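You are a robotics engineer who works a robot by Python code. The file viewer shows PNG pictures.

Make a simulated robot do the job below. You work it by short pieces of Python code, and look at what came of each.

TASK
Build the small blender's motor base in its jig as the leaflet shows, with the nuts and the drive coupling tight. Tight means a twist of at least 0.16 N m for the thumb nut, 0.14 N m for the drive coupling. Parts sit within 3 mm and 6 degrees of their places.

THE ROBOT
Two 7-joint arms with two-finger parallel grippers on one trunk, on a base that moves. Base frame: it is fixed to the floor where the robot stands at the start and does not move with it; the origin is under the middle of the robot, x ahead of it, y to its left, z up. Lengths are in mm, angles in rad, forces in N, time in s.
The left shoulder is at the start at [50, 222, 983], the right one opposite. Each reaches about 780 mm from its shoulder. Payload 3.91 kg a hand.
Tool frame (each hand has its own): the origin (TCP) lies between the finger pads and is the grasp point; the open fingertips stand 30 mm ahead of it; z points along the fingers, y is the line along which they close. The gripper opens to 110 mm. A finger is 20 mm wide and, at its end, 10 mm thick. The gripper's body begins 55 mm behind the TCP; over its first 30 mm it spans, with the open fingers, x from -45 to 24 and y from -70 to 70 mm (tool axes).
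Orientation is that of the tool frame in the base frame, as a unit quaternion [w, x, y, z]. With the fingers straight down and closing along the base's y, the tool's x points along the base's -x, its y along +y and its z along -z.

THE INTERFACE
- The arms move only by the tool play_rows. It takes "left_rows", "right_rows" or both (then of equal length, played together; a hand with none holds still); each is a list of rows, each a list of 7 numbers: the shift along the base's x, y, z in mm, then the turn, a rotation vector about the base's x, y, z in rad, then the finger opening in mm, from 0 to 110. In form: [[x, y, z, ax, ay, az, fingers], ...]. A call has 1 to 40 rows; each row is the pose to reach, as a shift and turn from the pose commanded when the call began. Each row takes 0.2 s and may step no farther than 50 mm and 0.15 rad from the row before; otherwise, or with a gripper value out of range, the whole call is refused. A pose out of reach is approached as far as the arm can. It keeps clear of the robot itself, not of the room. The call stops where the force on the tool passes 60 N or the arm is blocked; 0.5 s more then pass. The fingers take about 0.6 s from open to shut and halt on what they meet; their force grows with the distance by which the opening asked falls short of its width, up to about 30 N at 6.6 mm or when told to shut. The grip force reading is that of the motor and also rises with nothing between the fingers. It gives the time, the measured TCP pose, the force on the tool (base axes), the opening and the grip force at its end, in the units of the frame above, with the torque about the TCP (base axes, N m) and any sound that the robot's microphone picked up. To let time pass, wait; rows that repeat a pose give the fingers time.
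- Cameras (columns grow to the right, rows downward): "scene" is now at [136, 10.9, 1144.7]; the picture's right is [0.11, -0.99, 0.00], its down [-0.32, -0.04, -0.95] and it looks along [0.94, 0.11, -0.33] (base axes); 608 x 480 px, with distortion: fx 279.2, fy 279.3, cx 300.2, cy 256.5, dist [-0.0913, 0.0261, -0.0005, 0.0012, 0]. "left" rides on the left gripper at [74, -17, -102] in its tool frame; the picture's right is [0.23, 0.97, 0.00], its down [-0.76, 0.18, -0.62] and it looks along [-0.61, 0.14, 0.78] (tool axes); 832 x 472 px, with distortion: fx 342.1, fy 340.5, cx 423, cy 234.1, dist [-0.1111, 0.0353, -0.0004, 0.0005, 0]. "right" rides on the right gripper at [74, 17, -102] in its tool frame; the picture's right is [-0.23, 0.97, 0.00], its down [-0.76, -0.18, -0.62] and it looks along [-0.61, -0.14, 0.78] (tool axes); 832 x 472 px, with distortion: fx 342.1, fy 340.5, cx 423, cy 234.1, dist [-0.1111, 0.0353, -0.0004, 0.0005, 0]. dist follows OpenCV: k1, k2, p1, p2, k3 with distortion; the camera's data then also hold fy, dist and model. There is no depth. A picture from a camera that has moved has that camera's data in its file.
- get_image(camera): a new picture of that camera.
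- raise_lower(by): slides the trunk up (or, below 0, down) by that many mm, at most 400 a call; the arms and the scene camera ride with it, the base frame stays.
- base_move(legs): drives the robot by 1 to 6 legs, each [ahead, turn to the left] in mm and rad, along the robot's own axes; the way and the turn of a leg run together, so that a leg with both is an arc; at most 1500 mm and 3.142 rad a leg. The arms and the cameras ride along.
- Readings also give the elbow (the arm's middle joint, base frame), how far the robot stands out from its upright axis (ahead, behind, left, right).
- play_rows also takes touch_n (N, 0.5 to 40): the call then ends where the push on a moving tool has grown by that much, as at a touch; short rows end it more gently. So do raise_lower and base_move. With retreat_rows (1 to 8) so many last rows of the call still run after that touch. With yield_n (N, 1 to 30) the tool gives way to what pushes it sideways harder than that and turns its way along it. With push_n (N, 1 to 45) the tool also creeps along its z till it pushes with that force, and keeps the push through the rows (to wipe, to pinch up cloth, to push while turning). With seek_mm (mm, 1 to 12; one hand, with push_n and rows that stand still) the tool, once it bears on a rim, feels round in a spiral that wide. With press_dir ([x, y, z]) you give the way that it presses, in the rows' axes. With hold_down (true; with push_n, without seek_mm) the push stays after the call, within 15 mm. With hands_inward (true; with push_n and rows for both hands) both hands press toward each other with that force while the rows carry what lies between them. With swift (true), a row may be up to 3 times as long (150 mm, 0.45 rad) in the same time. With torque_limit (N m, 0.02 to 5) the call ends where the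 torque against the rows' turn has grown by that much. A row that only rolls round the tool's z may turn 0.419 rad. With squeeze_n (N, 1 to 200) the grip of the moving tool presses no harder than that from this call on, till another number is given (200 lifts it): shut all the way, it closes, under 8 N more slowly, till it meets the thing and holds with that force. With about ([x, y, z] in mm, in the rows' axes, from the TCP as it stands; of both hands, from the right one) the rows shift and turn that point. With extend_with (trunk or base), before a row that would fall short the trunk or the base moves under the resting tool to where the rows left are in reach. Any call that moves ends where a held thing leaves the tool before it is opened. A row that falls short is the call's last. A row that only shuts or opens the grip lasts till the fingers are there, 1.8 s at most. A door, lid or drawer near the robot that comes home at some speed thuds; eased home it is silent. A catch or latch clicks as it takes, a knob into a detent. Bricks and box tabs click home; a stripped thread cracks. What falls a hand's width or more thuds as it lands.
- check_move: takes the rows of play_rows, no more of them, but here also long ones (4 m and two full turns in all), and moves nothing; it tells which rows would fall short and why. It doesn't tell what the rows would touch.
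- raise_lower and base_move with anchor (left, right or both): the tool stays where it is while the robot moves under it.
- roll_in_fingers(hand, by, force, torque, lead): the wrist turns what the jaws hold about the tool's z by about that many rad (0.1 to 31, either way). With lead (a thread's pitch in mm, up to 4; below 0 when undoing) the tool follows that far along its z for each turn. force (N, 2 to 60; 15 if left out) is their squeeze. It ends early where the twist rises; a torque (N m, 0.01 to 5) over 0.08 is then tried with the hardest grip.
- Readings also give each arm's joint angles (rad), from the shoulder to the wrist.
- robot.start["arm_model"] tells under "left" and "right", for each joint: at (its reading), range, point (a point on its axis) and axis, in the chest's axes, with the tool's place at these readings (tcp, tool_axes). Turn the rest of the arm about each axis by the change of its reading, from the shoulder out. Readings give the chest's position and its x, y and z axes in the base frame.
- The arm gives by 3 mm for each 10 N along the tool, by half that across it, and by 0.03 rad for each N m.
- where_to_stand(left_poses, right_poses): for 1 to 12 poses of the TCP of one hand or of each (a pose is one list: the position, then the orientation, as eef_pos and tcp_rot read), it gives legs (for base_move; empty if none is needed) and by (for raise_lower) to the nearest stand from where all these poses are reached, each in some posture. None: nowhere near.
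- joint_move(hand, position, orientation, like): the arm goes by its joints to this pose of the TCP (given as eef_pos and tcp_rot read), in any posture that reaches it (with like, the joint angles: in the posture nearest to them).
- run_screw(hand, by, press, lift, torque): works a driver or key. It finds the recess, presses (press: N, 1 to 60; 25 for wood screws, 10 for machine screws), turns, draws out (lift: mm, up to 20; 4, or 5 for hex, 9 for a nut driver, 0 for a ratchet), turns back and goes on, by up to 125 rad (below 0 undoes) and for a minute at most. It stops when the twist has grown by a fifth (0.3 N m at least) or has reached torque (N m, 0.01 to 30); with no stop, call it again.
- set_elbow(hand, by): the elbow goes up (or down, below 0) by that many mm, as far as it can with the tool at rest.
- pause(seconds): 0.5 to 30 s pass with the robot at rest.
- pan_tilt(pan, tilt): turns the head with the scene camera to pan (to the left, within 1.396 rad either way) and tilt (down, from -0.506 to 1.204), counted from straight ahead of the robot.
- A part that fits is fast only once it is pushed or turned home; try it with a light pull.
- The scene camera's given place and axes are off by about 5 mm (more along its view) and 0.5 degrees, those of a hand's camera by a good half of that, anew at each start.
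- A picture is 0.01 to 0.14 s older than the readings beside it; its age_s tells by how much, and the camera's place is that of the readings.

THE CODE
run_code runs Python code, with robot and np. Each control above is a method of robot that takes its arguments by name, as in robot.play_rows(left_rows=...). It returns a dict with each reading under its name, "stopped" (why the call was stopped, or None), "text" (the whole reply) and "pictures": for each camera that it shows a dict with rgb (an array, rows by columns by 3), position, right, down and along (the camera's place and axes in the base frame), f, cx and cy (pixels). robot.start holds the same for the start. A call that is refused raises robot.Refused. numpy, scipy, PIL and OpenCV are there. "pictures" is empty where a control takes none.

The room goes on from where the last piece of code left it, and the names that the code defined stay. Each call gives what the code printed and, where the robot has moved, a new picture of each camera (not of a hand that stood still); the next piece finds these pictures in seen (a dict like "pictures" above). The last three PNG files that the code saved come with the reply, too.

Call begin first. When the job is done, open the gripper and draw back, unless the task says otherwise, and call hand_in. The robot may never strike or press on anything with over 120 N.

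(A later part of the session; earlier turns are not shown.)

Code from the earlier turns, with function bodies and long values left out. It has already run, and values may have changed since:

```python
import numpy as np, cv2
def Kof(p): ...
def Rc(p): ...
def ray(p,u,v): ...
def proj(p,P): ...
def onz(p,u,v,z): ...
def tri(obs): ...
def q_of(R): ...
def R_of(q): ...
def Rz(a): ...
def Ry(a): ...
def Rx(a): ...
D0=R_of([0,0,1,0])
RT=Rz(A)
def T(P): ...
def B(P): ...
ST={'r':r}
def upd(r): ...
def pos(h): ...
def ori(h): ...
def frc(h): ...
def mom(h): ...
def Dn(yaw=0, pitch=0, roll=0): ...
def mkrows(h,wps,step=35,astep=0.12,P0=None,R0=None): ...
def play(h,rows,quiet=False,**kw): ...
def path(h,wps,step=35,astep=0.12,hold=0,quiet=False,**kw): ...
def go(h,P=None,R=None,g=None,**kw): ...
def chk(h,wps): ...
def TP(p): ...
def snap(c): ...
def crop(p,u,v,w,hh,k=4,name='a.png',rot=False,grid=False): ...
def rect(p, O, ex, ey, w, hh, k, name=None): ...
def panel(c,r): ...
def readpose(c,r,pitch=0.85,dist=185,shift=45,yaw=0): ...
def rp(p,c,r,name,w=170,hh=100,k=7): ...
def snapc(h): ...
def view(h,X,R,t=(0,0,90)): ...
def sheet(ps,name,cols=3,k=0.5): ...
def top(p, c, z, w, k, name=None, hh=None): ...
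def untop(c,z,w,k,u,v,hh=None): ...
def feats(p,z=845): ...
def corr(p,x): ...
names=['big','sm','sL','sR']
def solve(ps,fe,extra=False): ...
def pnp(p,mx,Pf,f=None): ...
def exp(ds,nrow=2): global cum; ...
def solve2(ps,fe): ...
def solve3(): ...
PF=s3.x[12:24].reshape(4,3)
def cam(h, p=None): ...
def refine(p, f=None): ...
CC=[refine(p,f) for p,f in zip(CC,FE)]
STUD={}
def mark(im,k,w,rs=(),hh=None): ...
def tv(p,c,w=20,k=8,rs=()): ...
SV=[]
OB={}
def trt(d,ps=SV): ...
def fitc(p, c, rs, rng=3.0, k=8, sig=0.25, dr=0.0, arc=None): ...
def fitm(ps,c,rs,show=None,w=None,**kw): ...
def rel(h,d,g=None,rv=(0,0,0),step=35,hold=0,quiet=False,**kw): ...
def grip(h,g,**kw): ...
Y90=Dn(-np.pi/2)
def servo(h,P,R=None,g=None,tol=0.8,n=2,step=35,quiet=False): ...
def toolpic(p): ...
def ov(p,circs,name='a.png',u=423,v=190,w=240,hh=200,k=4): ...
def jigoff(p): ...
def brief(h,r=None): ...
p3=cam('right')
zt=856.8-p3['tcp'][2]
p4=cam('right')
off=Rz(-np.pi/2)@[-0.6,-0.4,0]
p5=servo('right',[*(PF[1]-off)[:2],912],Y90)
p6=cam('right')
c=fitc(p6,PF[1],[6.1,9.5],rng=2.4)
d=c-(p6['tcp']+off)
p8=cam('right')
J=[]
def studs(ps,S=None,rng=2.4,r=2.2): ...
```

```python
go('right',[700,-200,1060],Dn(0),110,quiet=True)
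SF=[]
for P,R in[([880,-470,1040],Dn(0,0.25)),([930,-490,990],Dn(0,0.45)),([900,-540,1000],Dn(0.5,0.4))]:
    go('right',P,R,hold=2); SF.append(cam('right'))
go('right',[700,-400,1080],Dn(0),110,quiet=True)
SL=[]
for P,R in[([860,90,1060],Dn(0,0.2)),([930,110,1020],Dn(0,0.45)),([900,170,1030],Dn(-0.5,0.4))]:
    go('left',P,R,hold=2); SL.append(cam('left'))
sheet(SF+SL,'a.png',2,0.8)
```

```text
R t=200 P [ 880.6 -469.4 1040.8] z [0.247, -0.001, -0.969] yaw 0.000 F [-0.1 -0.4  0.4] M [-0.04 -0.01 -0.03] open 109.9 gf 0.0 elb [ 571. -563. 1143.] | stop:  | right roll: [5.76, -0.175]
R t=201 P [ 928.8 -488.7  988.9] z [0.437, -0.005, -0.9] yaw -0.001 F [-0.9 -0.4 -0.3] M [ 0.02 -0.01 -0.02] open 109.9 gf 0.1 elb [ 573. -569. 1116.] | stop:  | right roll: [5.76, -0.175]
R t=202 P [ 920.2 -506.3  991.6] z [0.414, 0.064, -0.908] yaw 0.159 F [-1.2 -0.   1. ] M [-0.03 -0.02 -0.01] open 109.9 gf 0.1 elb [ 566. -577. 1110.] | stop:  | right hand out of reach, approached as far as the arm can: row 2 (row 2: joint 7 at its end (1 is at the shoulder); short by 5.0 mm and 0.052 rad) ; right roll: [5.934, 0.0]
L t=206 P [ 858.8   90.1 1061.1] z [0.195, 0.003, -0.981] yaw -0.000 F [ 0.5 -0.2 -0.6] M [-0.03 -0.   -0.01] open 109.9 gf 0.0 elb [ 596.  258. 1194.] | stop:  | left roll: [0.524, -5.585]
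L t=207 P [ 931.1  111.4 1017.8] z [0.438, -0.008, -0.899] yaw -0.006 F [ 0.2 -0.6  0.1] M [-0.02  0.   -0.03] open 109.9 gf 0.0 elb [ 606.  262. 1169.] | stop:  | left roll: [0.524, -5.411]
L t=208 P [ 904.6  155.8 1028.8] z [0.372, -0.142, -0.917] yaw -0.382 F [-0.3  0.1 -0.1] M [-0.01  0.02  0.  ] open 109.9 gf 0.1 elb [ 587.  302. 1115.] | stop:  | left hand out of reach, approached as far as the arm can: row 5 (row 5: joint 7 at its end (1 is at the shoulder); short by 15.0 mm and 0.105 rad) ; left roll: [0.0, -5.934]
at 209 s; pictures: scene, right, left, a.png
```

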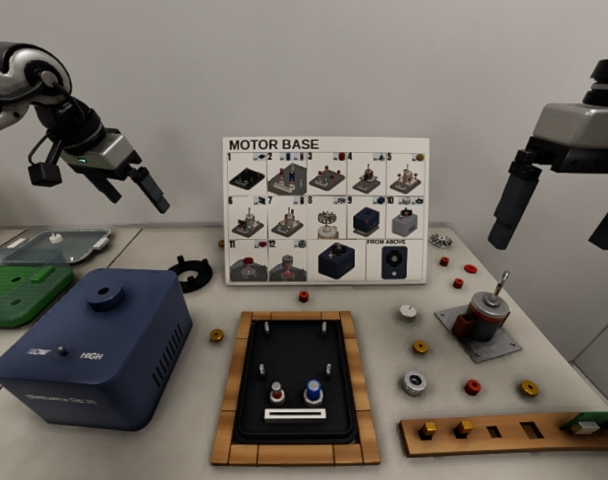

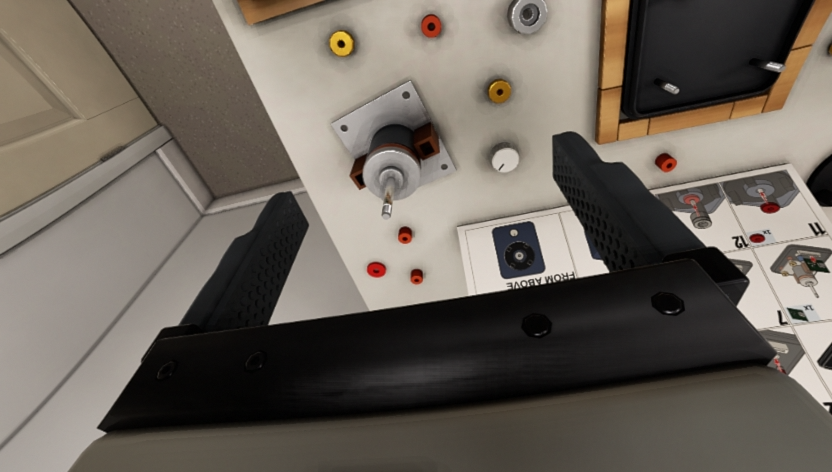

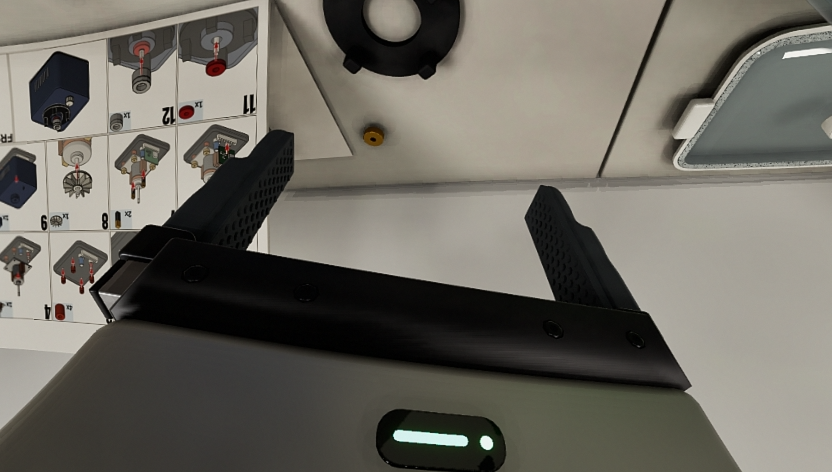

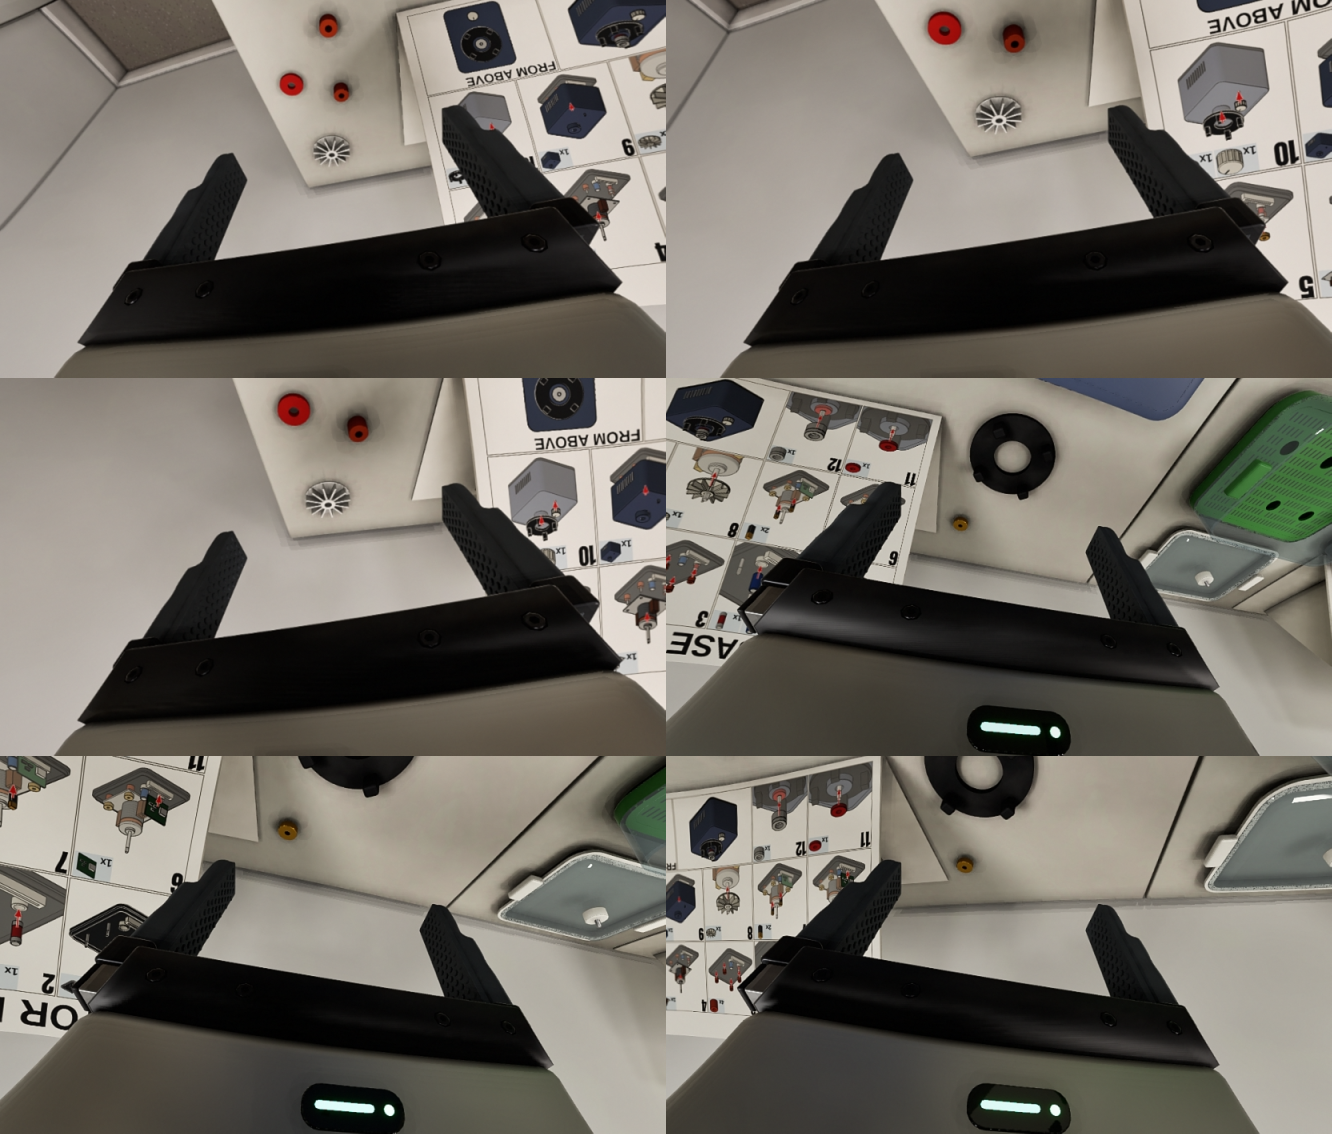

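```python
for n,d in dict(spC={0:(340,94),1:(348,42),2:(357,54)},wash={0:(291,85),1:(278,30),2:(293,33)},fan={0:(331,153),1:(332,118),2:(327,124)},tcorner={0:(311,187),1:(306,155),2:(293,159)},footR={0:(404,143),1:(423,106),2:(412,122)}).items():
    OB[n],e=tri([(SF[t],u/.8,v/.8) for t,(u,v) in d.items()]); print(n,OB[n],e)
for n,d in dict(nutD={0:(294,147),1:(287,76),2:(299,111)},ring={0:(345,78),2:(314,13)},footL={0:(271,153),1:(259,83),2:(283,125)}).items():
    OB[n],e=tri([(SL[t],u/.8,v/.8) for t,(u,v) in d.items()]); print(n,OB[n],e)
print(onz(SL[0],276/.8,37/.8,822),onz(SF[0],398/.8,13/.8,822))
def wts(h,poses):
    r=robot.where_to_stand(**{h+'_poses':[[*map(float,B(P))]+q_of(RT@R) for P,R in poses]}); return r['legs'],r['by']
for pt in(0,0.3,0.5,0.7):
    print(pt,'nutD',wts('left',[(OB['nutD']*[1,1,0]+[0,0,823]-Dn(0,pt)[:,2]*27,Dn(0,pt))]),'fan',wts('right',[(OB['fan']*[1,1,0]+[0,0,823]-Dn(0,pt)[:,2]*27,Dn(0,pt))]),'spC',wts('right',[(OB['spC']*[1,1,0]+[0,0,823]-Dn(0,pt)[:,2]*27,Dn(0,pt))]))
```

```text
spC [ 975.89 -474.92  832.36] [[0.7, 0.5], [-1.6, 0.1], [0.7, -0.7]]
wash [ 955.32 -530.33  821.45] [[0.3, 0.6], [-0.4, -0.0], [0.1, -0.8]]
fan [1074.65 -510.75  827.89] [[0.1, 0.3], [-0.4, -0.0], [0.3, -0.3]]
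tcorner [1164.12 -570.31  812.76] [[-0.3, 0.1], [0.4, 0.6], [0.0, -0.8]]
footR [1083.58 -402.86  829.71] [[-0.2, 1.5], [-0.8, -0.5], [1.2, -1.3]]
nutD [1061.79   56.35  827.05] [[-0.3, -0.2], [0.5, 0.3], [-0.1, 0.0]]
ring [936.1  108.33 814.27] [[-0.1, 0.2], [-0.0, -0.3]]
footL [1091.6    19.62  821.04] [[-0.4, 0.4], [0.7, 1.8], [-0.6, -1.8]]
[900.4   17.17 822.  ] [ 903.09 -399.13  822.  ]
0 nutD ([[0.0, -1.571], [-75.0, 0.0], [0.0, 0.524]], 0.0) fan ([[0.0, -0.983], [811.2, 0.0], [0.0, 1.506]], 0.0) spC ([[0.0, -1.571], [150.0, 0.0], [0.0, 2.618]], 0.0)
0.3 nutD ([[0.0, -1.047]], 0.0) fan ([[0.0, -1.571], [150.0, 0.0], [0.0, 2.618]], 0.0) spC ([[0.0, -0.785], [106.1, 0.0], [0.0, 0.785]], 0.0)
0.5 nutD ([[0.0, -0.524]], 0.0) fan ([[0.0, -1.571], [150.0, 0.0], [0.0, 2.618]], 0.0) spC ([[75.0, 0.0]], 0.0)
0.7 nutD ([[75.0, 0.0]], -100.0) fan ([[0.0, -1.571], [150.0, 0.0], [0.0, 2.094]], 0.0) spC ([[75.0, 0.0]], 0.0)
at 209 s; pictures: scene
```

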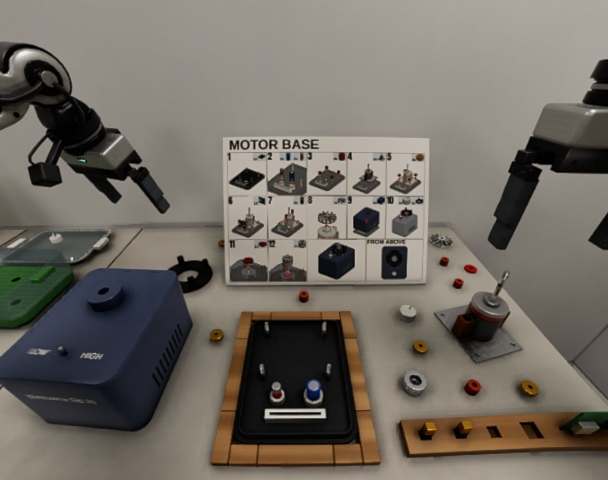

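```python
path('left',[([800,150,1100],Dn(0,0.2)),([620,170,1130],Dn(0))])
go('right',[660,-384,980],Dn(0),34)
p1=servo('right',[666,-384,900],Dn(0),34)
print(fitc(p1,OB['spA'],[9],dr=1.5),fitc(p1,OB['spA'],[3.3],dr=.9))
c,cs,e=fitm(SV[:5]+[p1,p4,p3],OB['spA'],[3.3,9],'a.png');print(c,e)
rel('right',np.array([*c[:2],858])-p1['tcp'],step=6,touch_n=4)
rel('right',[0,0,-14],step=1,touch_n=2)
p2=cam('right'); print(p2['tcp'],fitc(p2,c,[3.3,9])-p2['tcp'])
```

```text
L t=211 P [ 620.7  167.2 1131. ] z [0.01, -0.003, -1.0] yaw 0.004 F [-0.3 -0.  -0.5] M [-0.01  0.02 -0.01] open 109.9 gf 0.0 elb [ 452.  361. 1184.] | stop:  | left roll: [0.698, -5.236]
R t=212 P [ 659.1 -382.5  981.1] z [0.001, -0.006, -1.0] yaw 0.000 F [ 0.3 -0.3  0.6] M [-0.01  0.01  0.  ] open 61.6 gf 0.2 elb [ 503. -613. 1130.] | stop:  | right roll: [5.236, -0.873]
right at [ 666.71 -383.83  900.92] err [0.71 0.17 0.92] rot [2. 1. 2.] it 1 stop None
(array([ 667.82, -384.02,  830.42]), np.float64(0.29999999999999893)) (array([ 668.22, -384.12,  830.42]), np.float64(0.30000000000000016))
[ 665.93 -383.65  834.91] [[-0.7, 0.2], [-0.2, 0.5], [-0.3, 0.4], [0.9, -0.1], [0.7, 0.2], [-0.1, -0.3], [-0.6, 0.3], [0.8, -0.4]]
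R t=216 P [ 666.1 -382.6  855.7] z [-0.002, 0.002, -1.0] yaw 0.000 F [-0.3  0.3 -0.4] M [-0.05  0.02  0.01] open 33.7 gf 0.0 elb [ 507. -618. 1089.] | stop:  | right roll: [5.061, -0.873]
R t=218 P [ 664.8 -382.4  850.5] z [-0.002, 0.002, -1.0] yaw 0.000 F [-1.  -0.6  1.1] M [0.02 0.01 0.01] open 33.7 gf 0.1 elb [ 507. -620. 1088.] | stop: stopped in row 7 (right hand): the force on the tool changed by as much as was asked | right roll: [5.061, -0.873]
[ 665.24 -382.21  850.52] [  1.19  -1.44 -15.62]
at 218 s; pictures: scene, right, left, a.png
```

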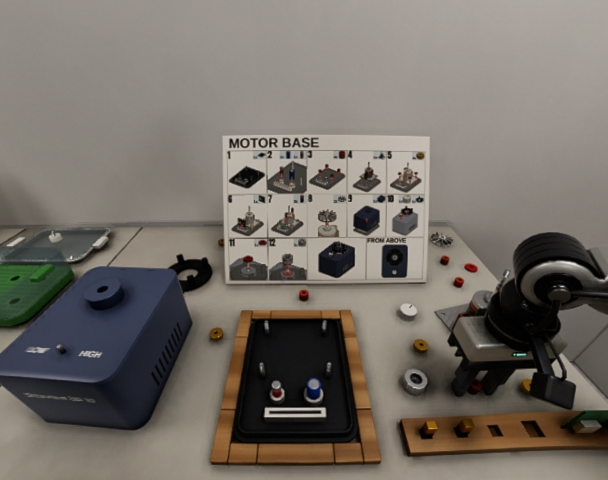

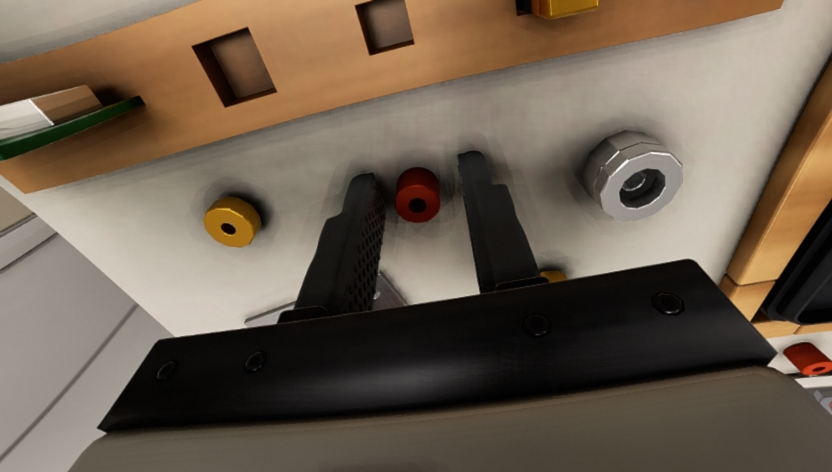

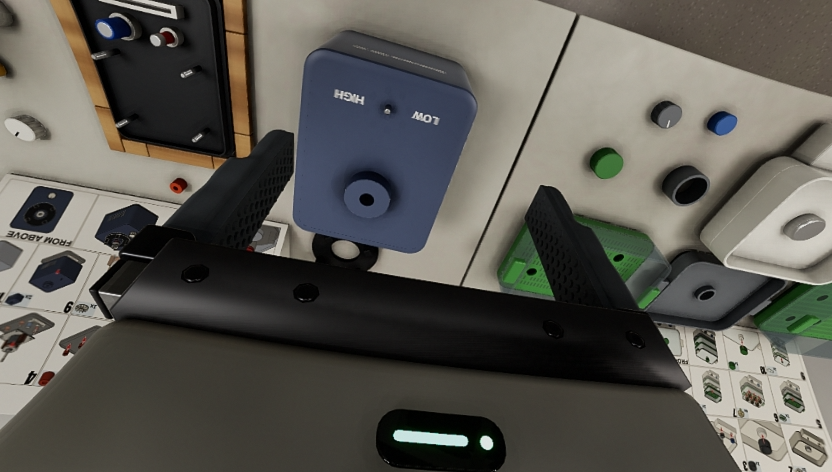

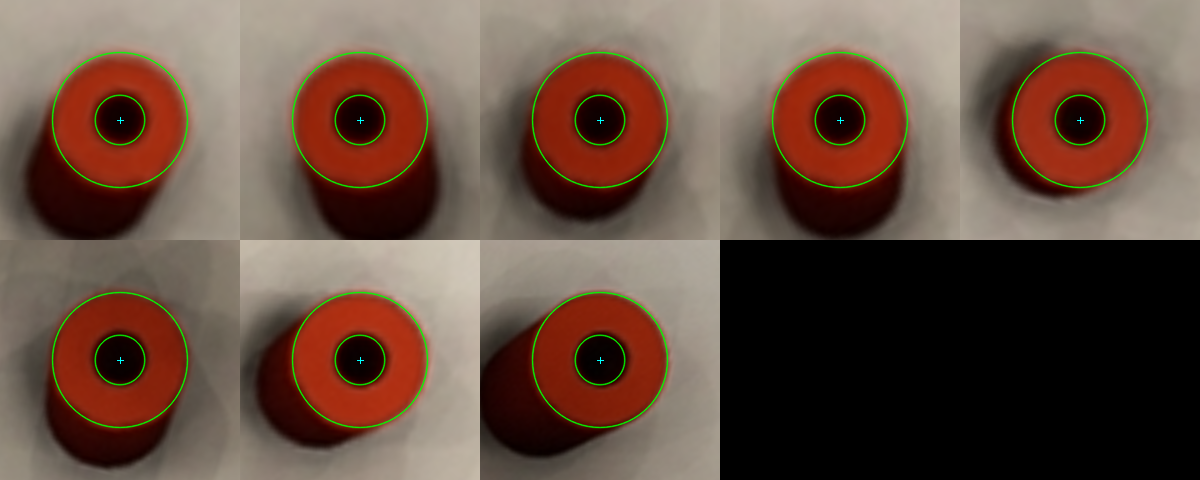

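```python
ZT=820.3
def visible(p,X,r,w,held=0):
    Rt=p['Rt']; C=Rt.T@(p['position']-p['tcp'])
    for d in([r,0,0],[-r,0,0],[0,r,0],[0,-r,0]):
        Y=np.array(X)+d; u,v=proj(p,Y)
        if not(40<u<790 and 5<v<330): return False
        S=C+np.linspace(0,1,80)[:,None]*(Rt.T@(Y-p['tcp'])-C)
        if ((S[:,0]<26)&(np.abs(S[:,1])<75)&(S[:,2]<-50)).any(): return False
        if ((np.abs(S[:,0])<12)&(np.abs(S[:,1])<w/2+21)&(np.abs(S[:,1])>(0 if held else w/2-1))&(S[:,2]<31)).any(): return False
        if held and ((np.hypot(S[:,0],S[:,1])<w/2+1)&(S[:,2]<held)).any(): return False
    return True
for n in STUD: STUD[n][2]=867.6
STUD['FL'][:2]=684.8,-82.25;STUD['FR'][:2]=684.8,-174.45;STUD['BL'][:2]=760.8,-82.15;STUD['BR'][:2]=760.8,-174.35
REF={n:(STUD[n],[2.2]) for n in STUD}; REF['cap']=(np.array([*PF[0][:2],868.3]),[6.2,8.4]); REF['fuse']=(np.array([*PF[1][:2],868.]),[4.4,5.6])
def refoff(p,held=36,only=None):
    w=ST['r'][p['hand']+'_opening']; o={}
    for n,(c,rs) in REF.items():
        if (only is None or n in only) and visible(p,c,max(rs),w,held): o[n]=(fitc(p,c,rs,rng=2.4)-c)[:2]
    print('  refs',{n:np.round(v,1).tolist() for n,v in o.items()})
    return o
def pick(h,c,rs,ztcp,R,w,sq=20,lift=60,show='a.png'):
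    # hand is above; c is the centre of the part's top
    p=cam(h); d=fitc(p,c,rs)-p['tcp']
    rel(h,[d[0],d[1],ztcp-p['tcp'][2]],w,step=5,touch_n=4,hold=1,quiet=True)
    for i in range(2):
        if ST['r']['stopped']: brief(h); return None
        p=cam(h); c2=fitc(p,c,rs); d=c2-p['tcp']; dz=ztcp-p['tcp'][2]; print('  off',d,dz)
        if np.hypot(*d[:2])<1.0 and abs(dz)<1.0: break
        rel(h,[d[0]*.8,d[1]*.8,dz*.8],hold=1,quiet=True)
    grip(h,0,squeeze_n=sq); p=cam(h); zt=c[2]-p['tcp'][2]
    rel(h,[0,0,8],step=4,quiet=True); rel(h,[0,0,lift-8],step=15,hold=1)
    p=cam(h); q=toolpic(p); o=fitc(q,[0,0,zt],rs); print('  in hand',o)
    ov(q,[(o,r) for r in rs],show,w=130,hh=110,k=5); return o
rel('right',[1,-1.2,4.5],hold=1,quiet=True)
oA=pick('right',np.array([666,-383.7,835.]),[3.4,9],855,Dn(0),34)
```

```text
off [ -0.46  -0.06 -20.32] -0.31925488335241425
R t=220 P [ 666.2 -385.   854.7] z [-0.002, 0.002, -1.0] yaw 0.000 F [-0.4 -0.3 -0.5] M [0.   0.01 0.  ] open 16.7 gf 17.6 elb [ 505. -619. 1089.] | stop:  | right roll: [5.061, -0.873]
R t=222 P [ 666.  -382.7  915.3] z [0.0, 0.004, -1.0] yaw 0.000 F [-0.6  0.3  0.4] M [-0.01 -0.03  0.  ] open 16.7 gf 17.0 elb [ 502. -620. 1103.] | stop:  | right roll: [5.061, -0.873]
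  in hand [ -0.5   -0.4  -20.32]
at 222 s; pictures: scene, right, a.png
```

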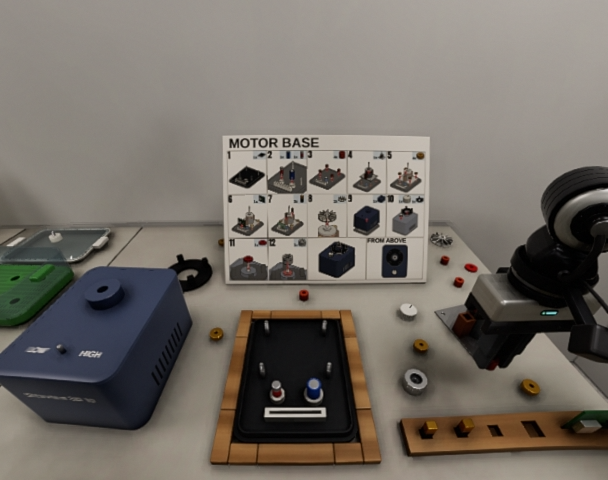

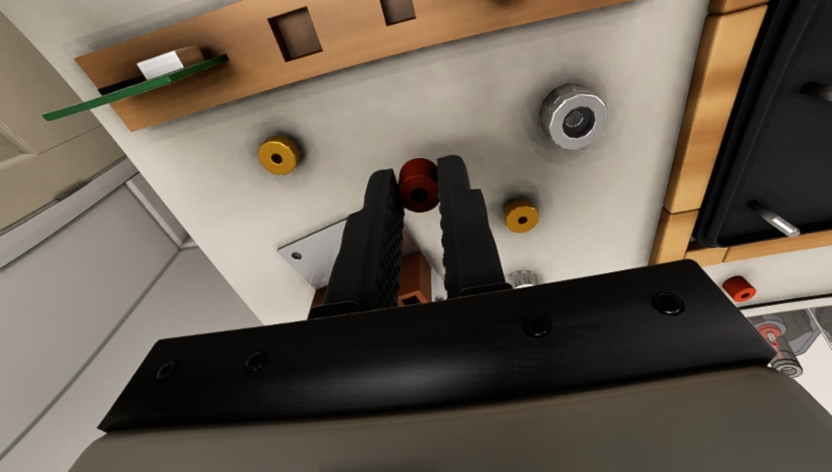

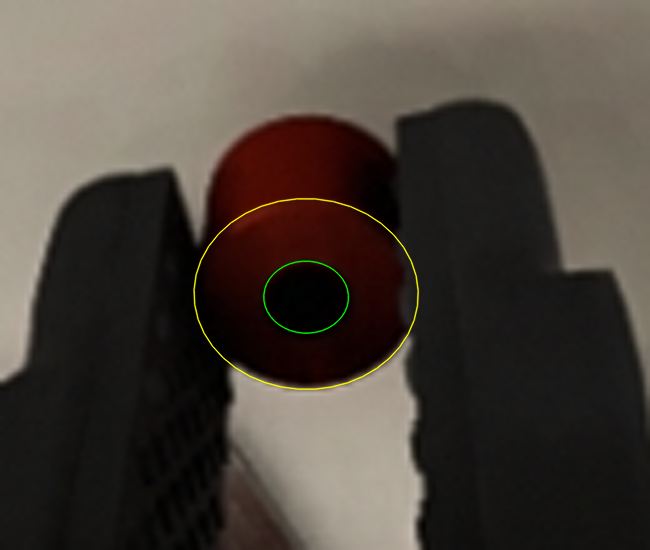

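```python
def align(h,tg,o,R,zb,held=36,key=None,hi=32,lo=3.5,tol=0.6,only=None):
    # tg: target top centre; o: held part's offset in the tool-down frame; zb: its bottom below the TCP
    off=R@D0.T@np.array([o[0],o[1],0]); 
    p=servo(h,[*(tg-off)[:2],tg[2]+zb+hi],R,tol=1.2,n=1)
    ro=refoff(p,held,only); e=np.median(list(ro.values()),0) if ro else np.zeros(2)
    bias=(ro[key]-e) if key in ro and np.linalg.norm(ro[key]-e)<1.2 else np.zeros(2)
    def err(p,e): return tg[:2]+e+0.5*bias-(p['tcp']+p['Rt']@D0.T@np.array([o[0],o[1],-zb]))[:2]
    d=err(p,e); print('  d',d)
    rel(h,[d[0],d[1],tg[2]+zb+lo-p['tcp'][2]],step=6,hold=1,quiet=True)
    for i in range(4):
        p=cam(h); ro=refoff(p,held,only); e=np.median(list(ro.values()),0) if ro else e; d=err(p,e); print('  d',d,'z',p['tcp'][2]-zb-tg[2])
        if np.linalg.norm(d)<tol or i==3: break
        rel(h,[d[0]*.7,d[1]*.7,0],hold=1,quiet=True)
    p['e']=e; return p,d
go('right',[670,-220,940],Dn(0),quiet=True)
p,d=align('right',STUD['FR'],oA,Dn(0),35,key='FR')
ov(p,[(STUD['FR']+[*p['e'],-dz],3) for dz in(0,16,32)],w=160,hh=130,v=170,k=6);
```

```text
right at [ 685.32 -175.    935.01] err [ 0.02 -0.95  0.41] rot [-2.  5.  1.] it 1 stop None
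  refs {'FL': [-1.4, 1.0], 'FR': [-1.3, 0.5], 'BL': [-1.0, 0.6], 'cap': [-1.3, 0.4], 'fuse': [-1.4, 0.5]}
  d [-1.17  1.52]
  refs {'FL': [-0.7, 0.2], 'cap': [-0.6, -0.1], 'fuse': [-0.6, -0.2]}
  d [-0.42  1.19] z 3.798927900604099
  refs {'FL': [-0.4, 0.8], 'cap': [-0.6, 0.2], 'fuse': [-0.5, 0.3]}
  d [-1.32  0.18] z 4.197059219366793
  refs {'FL': [-0.8, 0.1], 'cap': [-0.6, -0.1], 'fuse': [-0.6, -0.4]}
  d [-0.38  0.  ] z 3.280471045495233
at 228 s; pictures: scene, right, a.png
```

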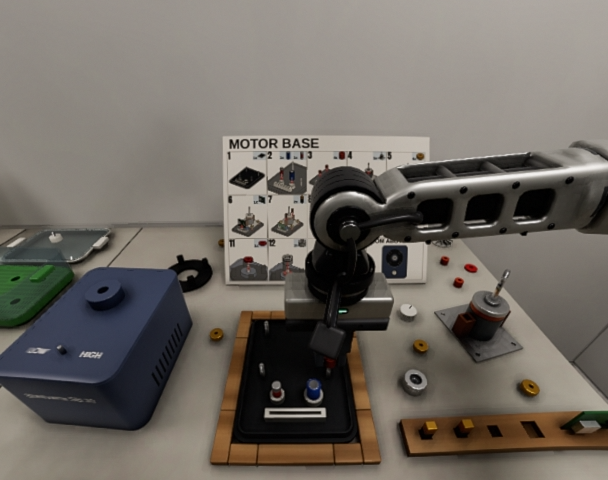

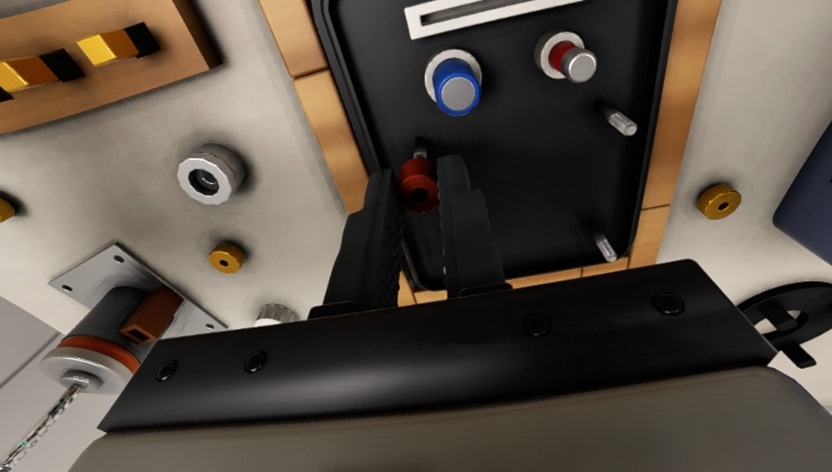

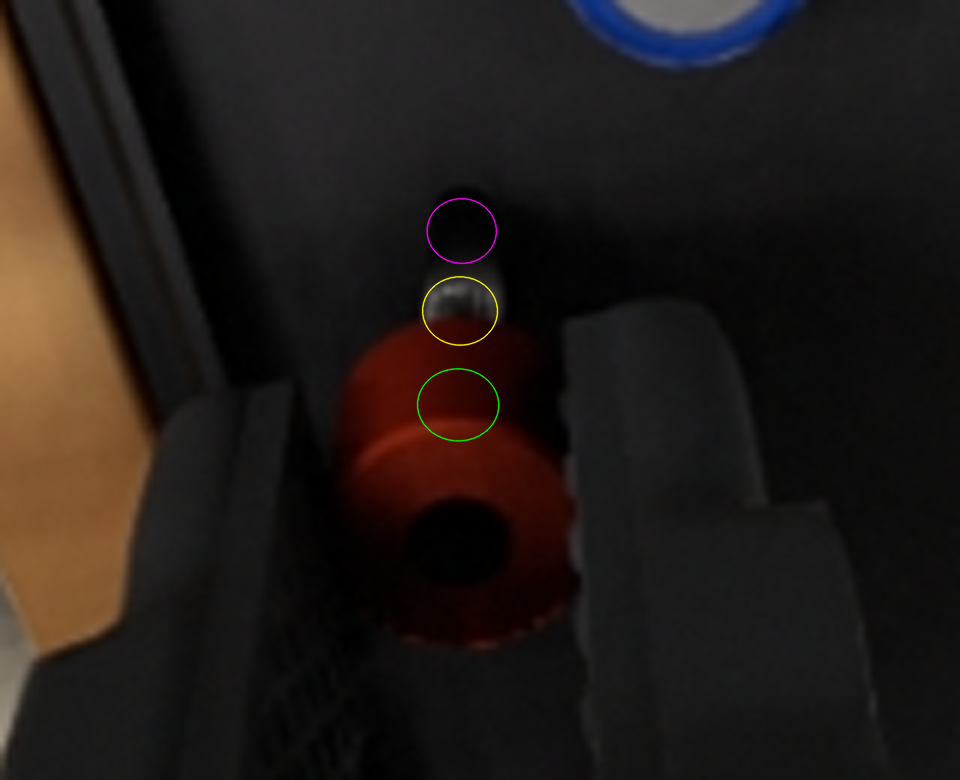

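```python
r=rel('right',[d[0]*.5,d[1]*.5,-9],step=1.2,touch_n=3)
if not r['stopped']: r=rel('right',[0,0,-34],step=1.5,touch_n=4)
p=cam('right'); print(p['tcp'],'bottom',p['tcp'][2]-35, fitc(toolpic(p),oA,[3.4,9]))
crop(p,423,190,200,160,5,'a.png')
```

```text
R t=230 P [ 685.3 -173.6  897.5] z [-0.004, 0.0, -1.0] yaw 0.000 F [-0.5  0.2  0.4] M [-0.06 -0.01  0.  ] open 16.7 gf 17.6 elb [ 646. -455. 1128.] | stop:  | right roll: [5.236, -1.396]
R t=234 P [ 683.9 -173.4  870. ] z [-0.004, 0.0, -1.0] yaw 0.000 F [-0.1 -0.2  0.8] M [-0.   -0.01 -0.02] open 16.7 gf 17.4 elb [ 654. -455. 1111.] | stop: stopped in row 22 (right hand): the force on the tool changed by as much as was asked | right roll: [5.061, -1.396]
[ 684.46 -172.98  869.58] bottom 834.580787240697 [ -0.3   -0.2  -20.32]
at 234 s; pictures: scene, right, a.png
```

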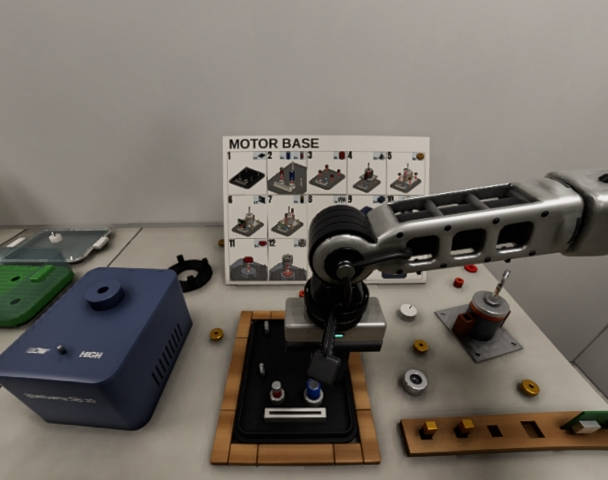

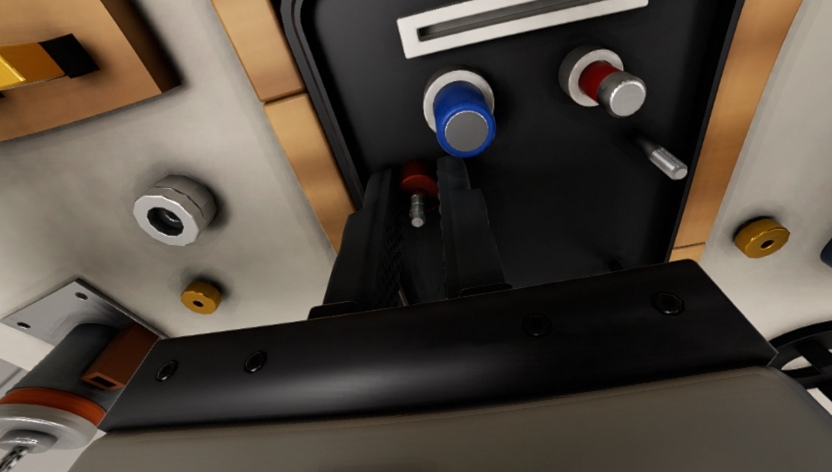

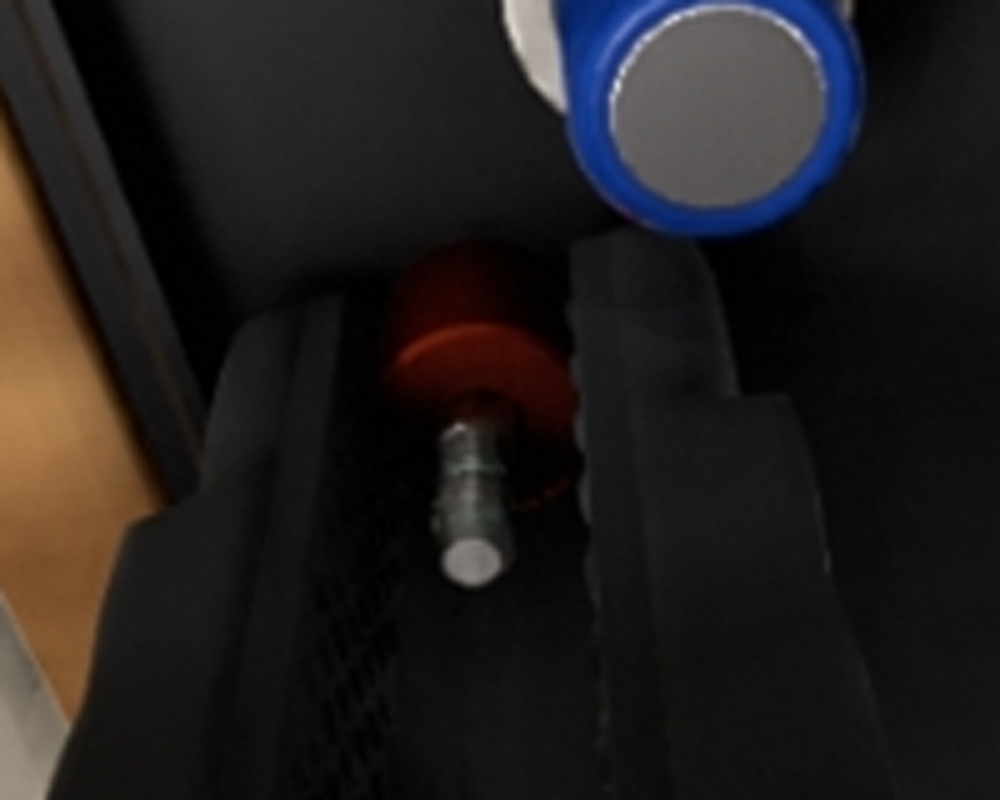

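```python
grip('right',23); rel('right',[0,0,60],step=10,hold=1)
go('right',[850,-142,935],Dn(0),34,quiet=True)
p1=servo('right',[863,-142,895],Dn(0),34,tol=1.2)
c=fitc(p1,[862,-142,835],[3.4,9],rng=5); print(c)
oD=pick('right',c,[3.4,9],855,Dn(0),34,lift=75)
```

```text
R t=235 P [ 683.9 -173.4  870. ] z [-0.004, 0.0, -1.0] yaw 0.000 F [-0.3 -0.2  0. ] M [-0.02  0.02  0.  ] open 23.1 gf 0.1 elb [ 654. -455. 1111.] | stop:  | right roll: [5.061, -1.396]
R t=237 P [ 685.2 -174.8  929.7] z [-0.004, 0.0, -1.0] yaw 0.000 F [0.6 0.3 0.3] M [-0.   -0.01  0.01] open 23.1 gf 0.1 elb [ 642. -461. 1141.] | stop:  | right roll: [5.236, -1.396]
right at [ 863.97 -141.38  895.37] err [0.97 0.62 0.37] rot [-1. -7. -0.] it 1 stop None
[ 862.3 -143.8  835. ]
  off [ -0.27  -0.22 -20.8 ] -0.7957399181516394
R t=243 P [ 863.1 -144.1  855.3] z [0.008, -0.001, -1.0] yaw 0.000 F [-0.7 -0.5  0. ] M [-0.02 -0.04 -0.02] open 16.7 gf 17.1 elb [ 676. -361. 1084.] | stop:  | right roll: [5.236, -0.698]
R t=245 P [ 862.9 -142.8  930.2] z [0.008, -0.001, -1.0] yaw 0.000 F [-0.3 -0.9  0.2] M [-0.03 -0.03 -0.03] open 16.7 gf 17.6 elb [ 671. -358. 1119.] | stop:  | right roll: [5.411, -0.698]
  in hand [ -0.1  -0.4 -20.8]
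at 245 s; pictures: scene, right, a.png
```

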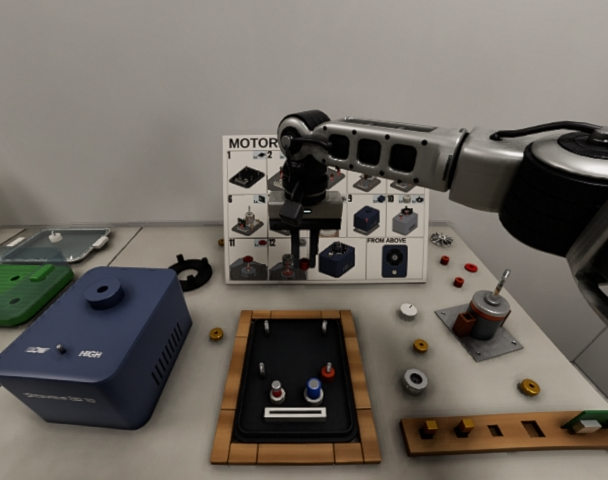

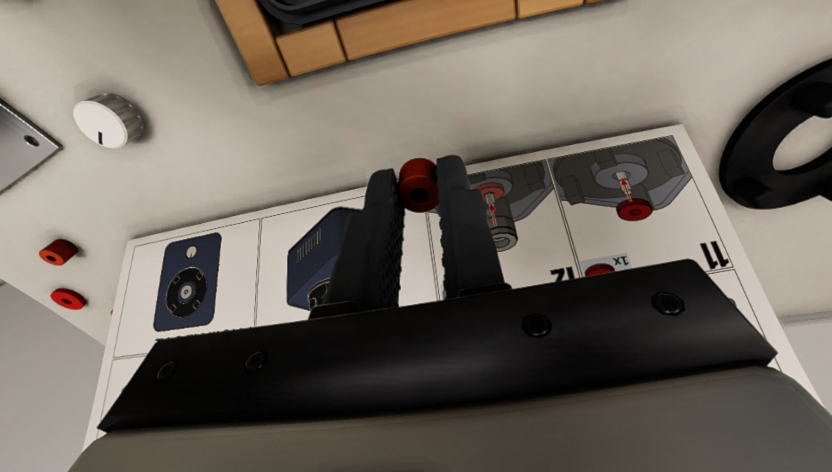

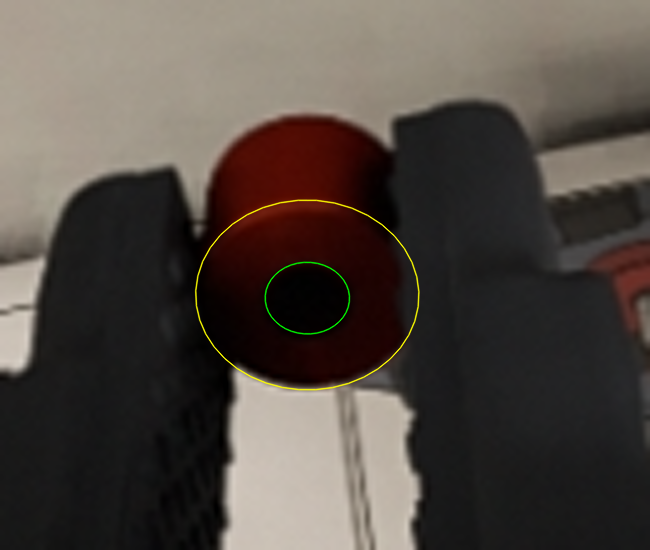

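```python
def slide(h,d,zb,zend,o,rs,first=9,tn=3):
    r=rel(h,[d[0]*.5,d[1]*.5,-first],step=1.2,touch_n=tn)
    if not r['stopped']: r=rel(h,[0,0,zend+zb-pos(h)[2]-4],step=1.5,touch_n=tn+1)
    p=cam(h); b=p['tcp'][2]-zb; print(p['tcp'],'bottom',b,'in hand',fitc(toolpic(p),o,rs))
    crop(p,423,190,200,160,4,'b.png'); return b
p,d=align('right',STUD['BL'],oD,Dn(0),35.5,key='BL')
b=slide('right',d,35.5,834.6,oD,[3.4,9])
```

```text
right at [759.24 -82.23 935.38] err [-1.66 -0.48  0.28] rot [-4. -1.  4.] it 1 stop None
  refs {'FR': [-1.9, -0.3], 'BL': [-1.6, -0.2], 'BR': [-1.5, -0.3]}
  d [0.03 0.36]
  refs {'FR': [-0.6, 1.1], 'BR': [-0.7, 1.1]}
  d [-1.82  0.6 ] z 3.6679624593798508
  refs {'FR': [-0.5, 0.1], 'BR': [-0.1, 0.1]}
  d [-0.55 -0.07] z 4.289577235726597
R t=251 P [760.3 -81.5 901.1] z [-0.0, -0.004, -1.0] yaw 0.004 F [ 0.4  0.5 -0.4] M [-0.02 -0.01 -0.03] open 16.7 gf 17.2 elb [ 670. -353. 1116.] | stop: stopped in row 7 (right hand): the force on the tool changed by as much as was asked | right roll: [5.236, -1.047]
[761.11 -81.63 901.99] bottom 866.4894992872407 in hand [ -0.1  -0.5 -20.8]
at 251 s; pictures: scene, right, b.png
```

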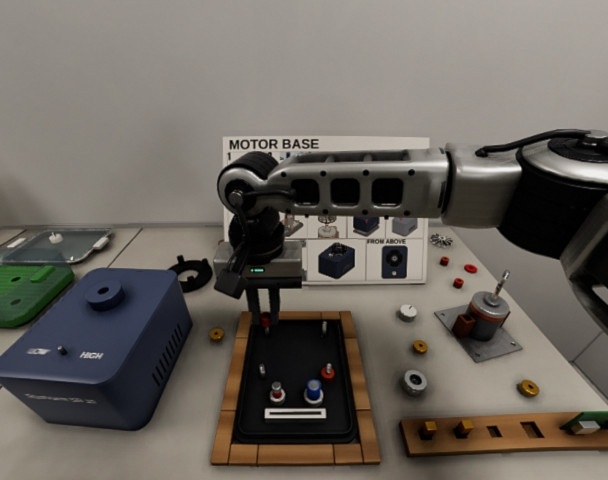

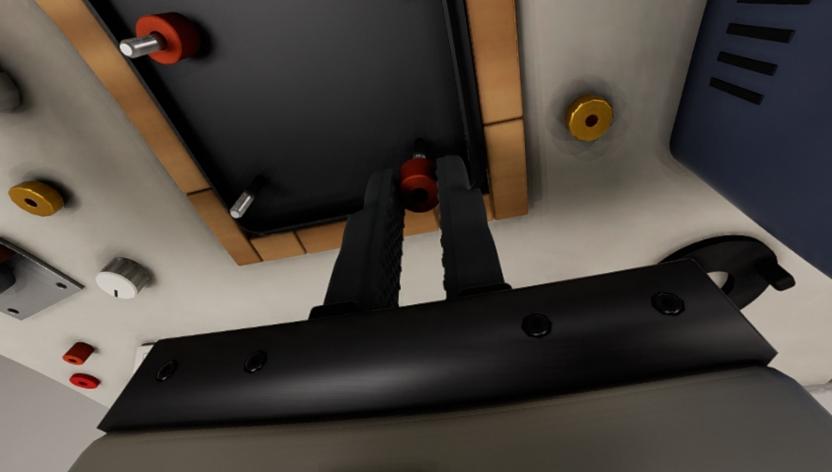

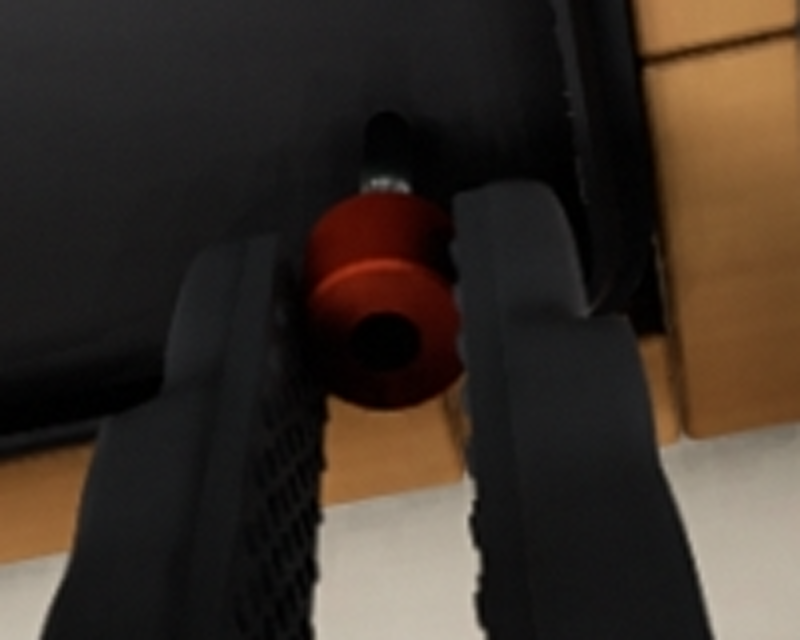

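```python
p=cam('right'); ro=refoff(p); e=np.median(list(ro.values()),0); d=STUD['BL'][:2]+e-(p['tcp']+oD*[1,1,0])[:2]; print(d)
b=slide('right',d,35.5,834.6,oD,[3.4,9],first=5,tn=4)
```

```text
refs {'FR': [-1.2, 0.2], 'BR': [-1.0, 0.3]}
[-1.31  0.13]
R t=252 P [761.2 -80.5 897.1] z [-0.0, -0.004, -1.0] yaw 0.004 F [ 0.6  0.4 -0.5] M [ 0.01  0.01 -0.04] open 16.7 gf 17.1 elb [ 673. -353. 1117.] | stop:  | right roll: [5.236, -1.047]
R t=257 P [761.  -81.9 869.2] z [0.002, -0.004, -1.0] yaw 0.004 F [0.3 0.6 0. ] M [0.02 0.01 0.  ] open 16.7 gf 17.4 elb [ 676. -352. 1101.] | stop: stopped in row 21 (right hand): the force on the tool changed by as much as was asked | right roll: [4.887, -1.047]
[760.66 -82.35 869.29] bottom 833.7894624688088 in hand [ -0.3  -0.9 -20.8]
at 257 s; pictures: scene, right, b.png
```

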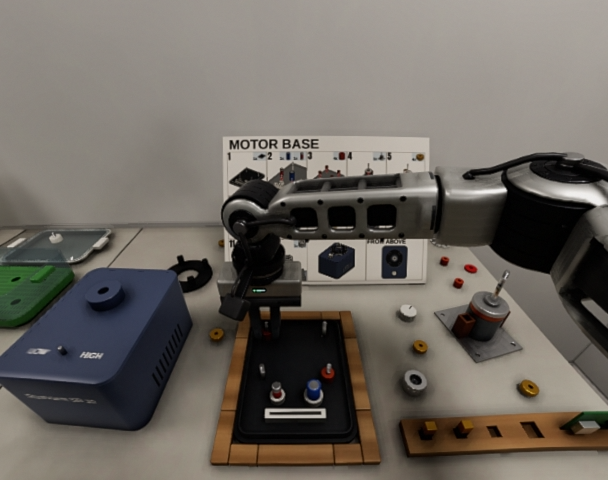

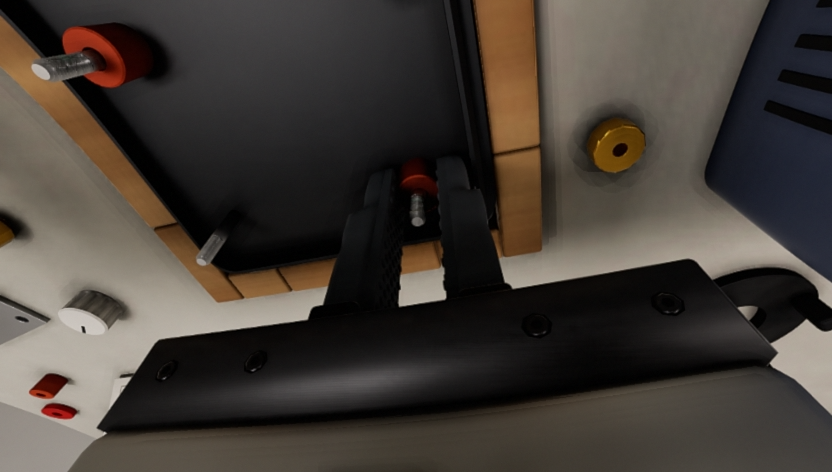

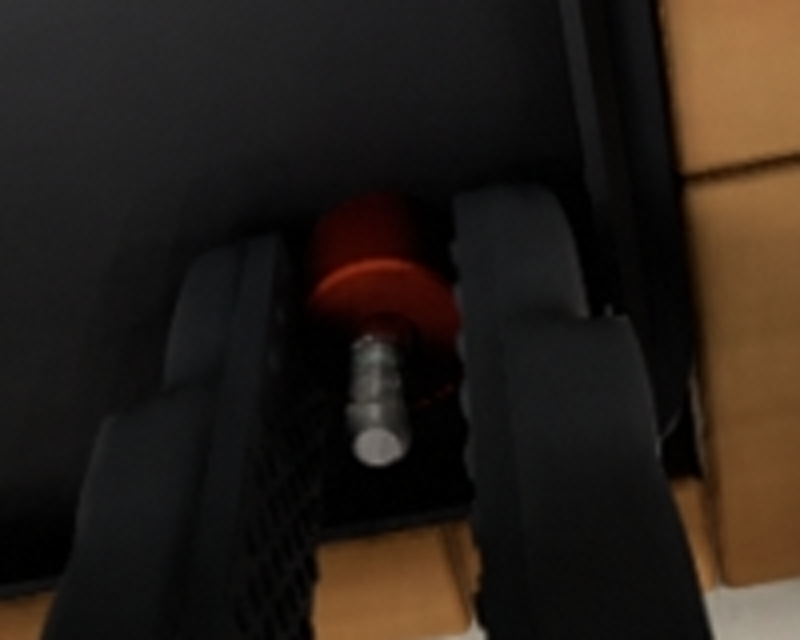

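```python
grip('right',23,quiet=True); rel('right',[0,0,60],step=10,quiet=True)
def spin(h,a,P=None,g=None):
    # turn about the vertical by a (may exceed pi), moving to P meanwhile
    n=int(np.ceil(abs(a)/2.4)) or 1; P0=pos(h); R0=ori(h); P=P0 if P is None else np.array(P,float)
    for i in range(1,n+1): go(h,P0+(P-P0)*i/n,Rz(a*i/n)@R0,g,astep=0.14,quiet=i<n,hold=int(i==n))
go('right',[720,-220,1030],Dn(0),34,quiet=True)
spin('right',-1.5*np.pi,[760,-400,1030])
Y270=Dn(np.pi/2)
chk('right',[([896,-471,1030],Y270),([896,-471,855],Y270)])
chk('right',[([976,-475,1030],Y270),([976,-475,855],Y270)])
```

```text
R t=269 P [ 759.6 -400.4 1030.4] z [-0.004, -0.001, -1.0] yaw 1.566 F [ 0.2 -0.4 -0.3] M [ 0.01 -0.02 -0.03] open 33.6 gf 0.0 elb [ 526. -568. 1216.] | stop:  | right roll: [0.873, -5.236]
every row is in reach
right hand would fall short: row 5, 6, 7, 8, 9 (row 5: the arm is stretched; short by 44.0 mm and 0.0 rad; no clear posture reaches the last pose from here; it does with the base 100.0 mm ahead and 0.0 to the left; it does with the tool turned by [0.122, -0.506, 0.0] rad about the base axes; with extend_with the robot looks for a place from which the rows are in reach)
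at 269 s; pictures: scene, right
```

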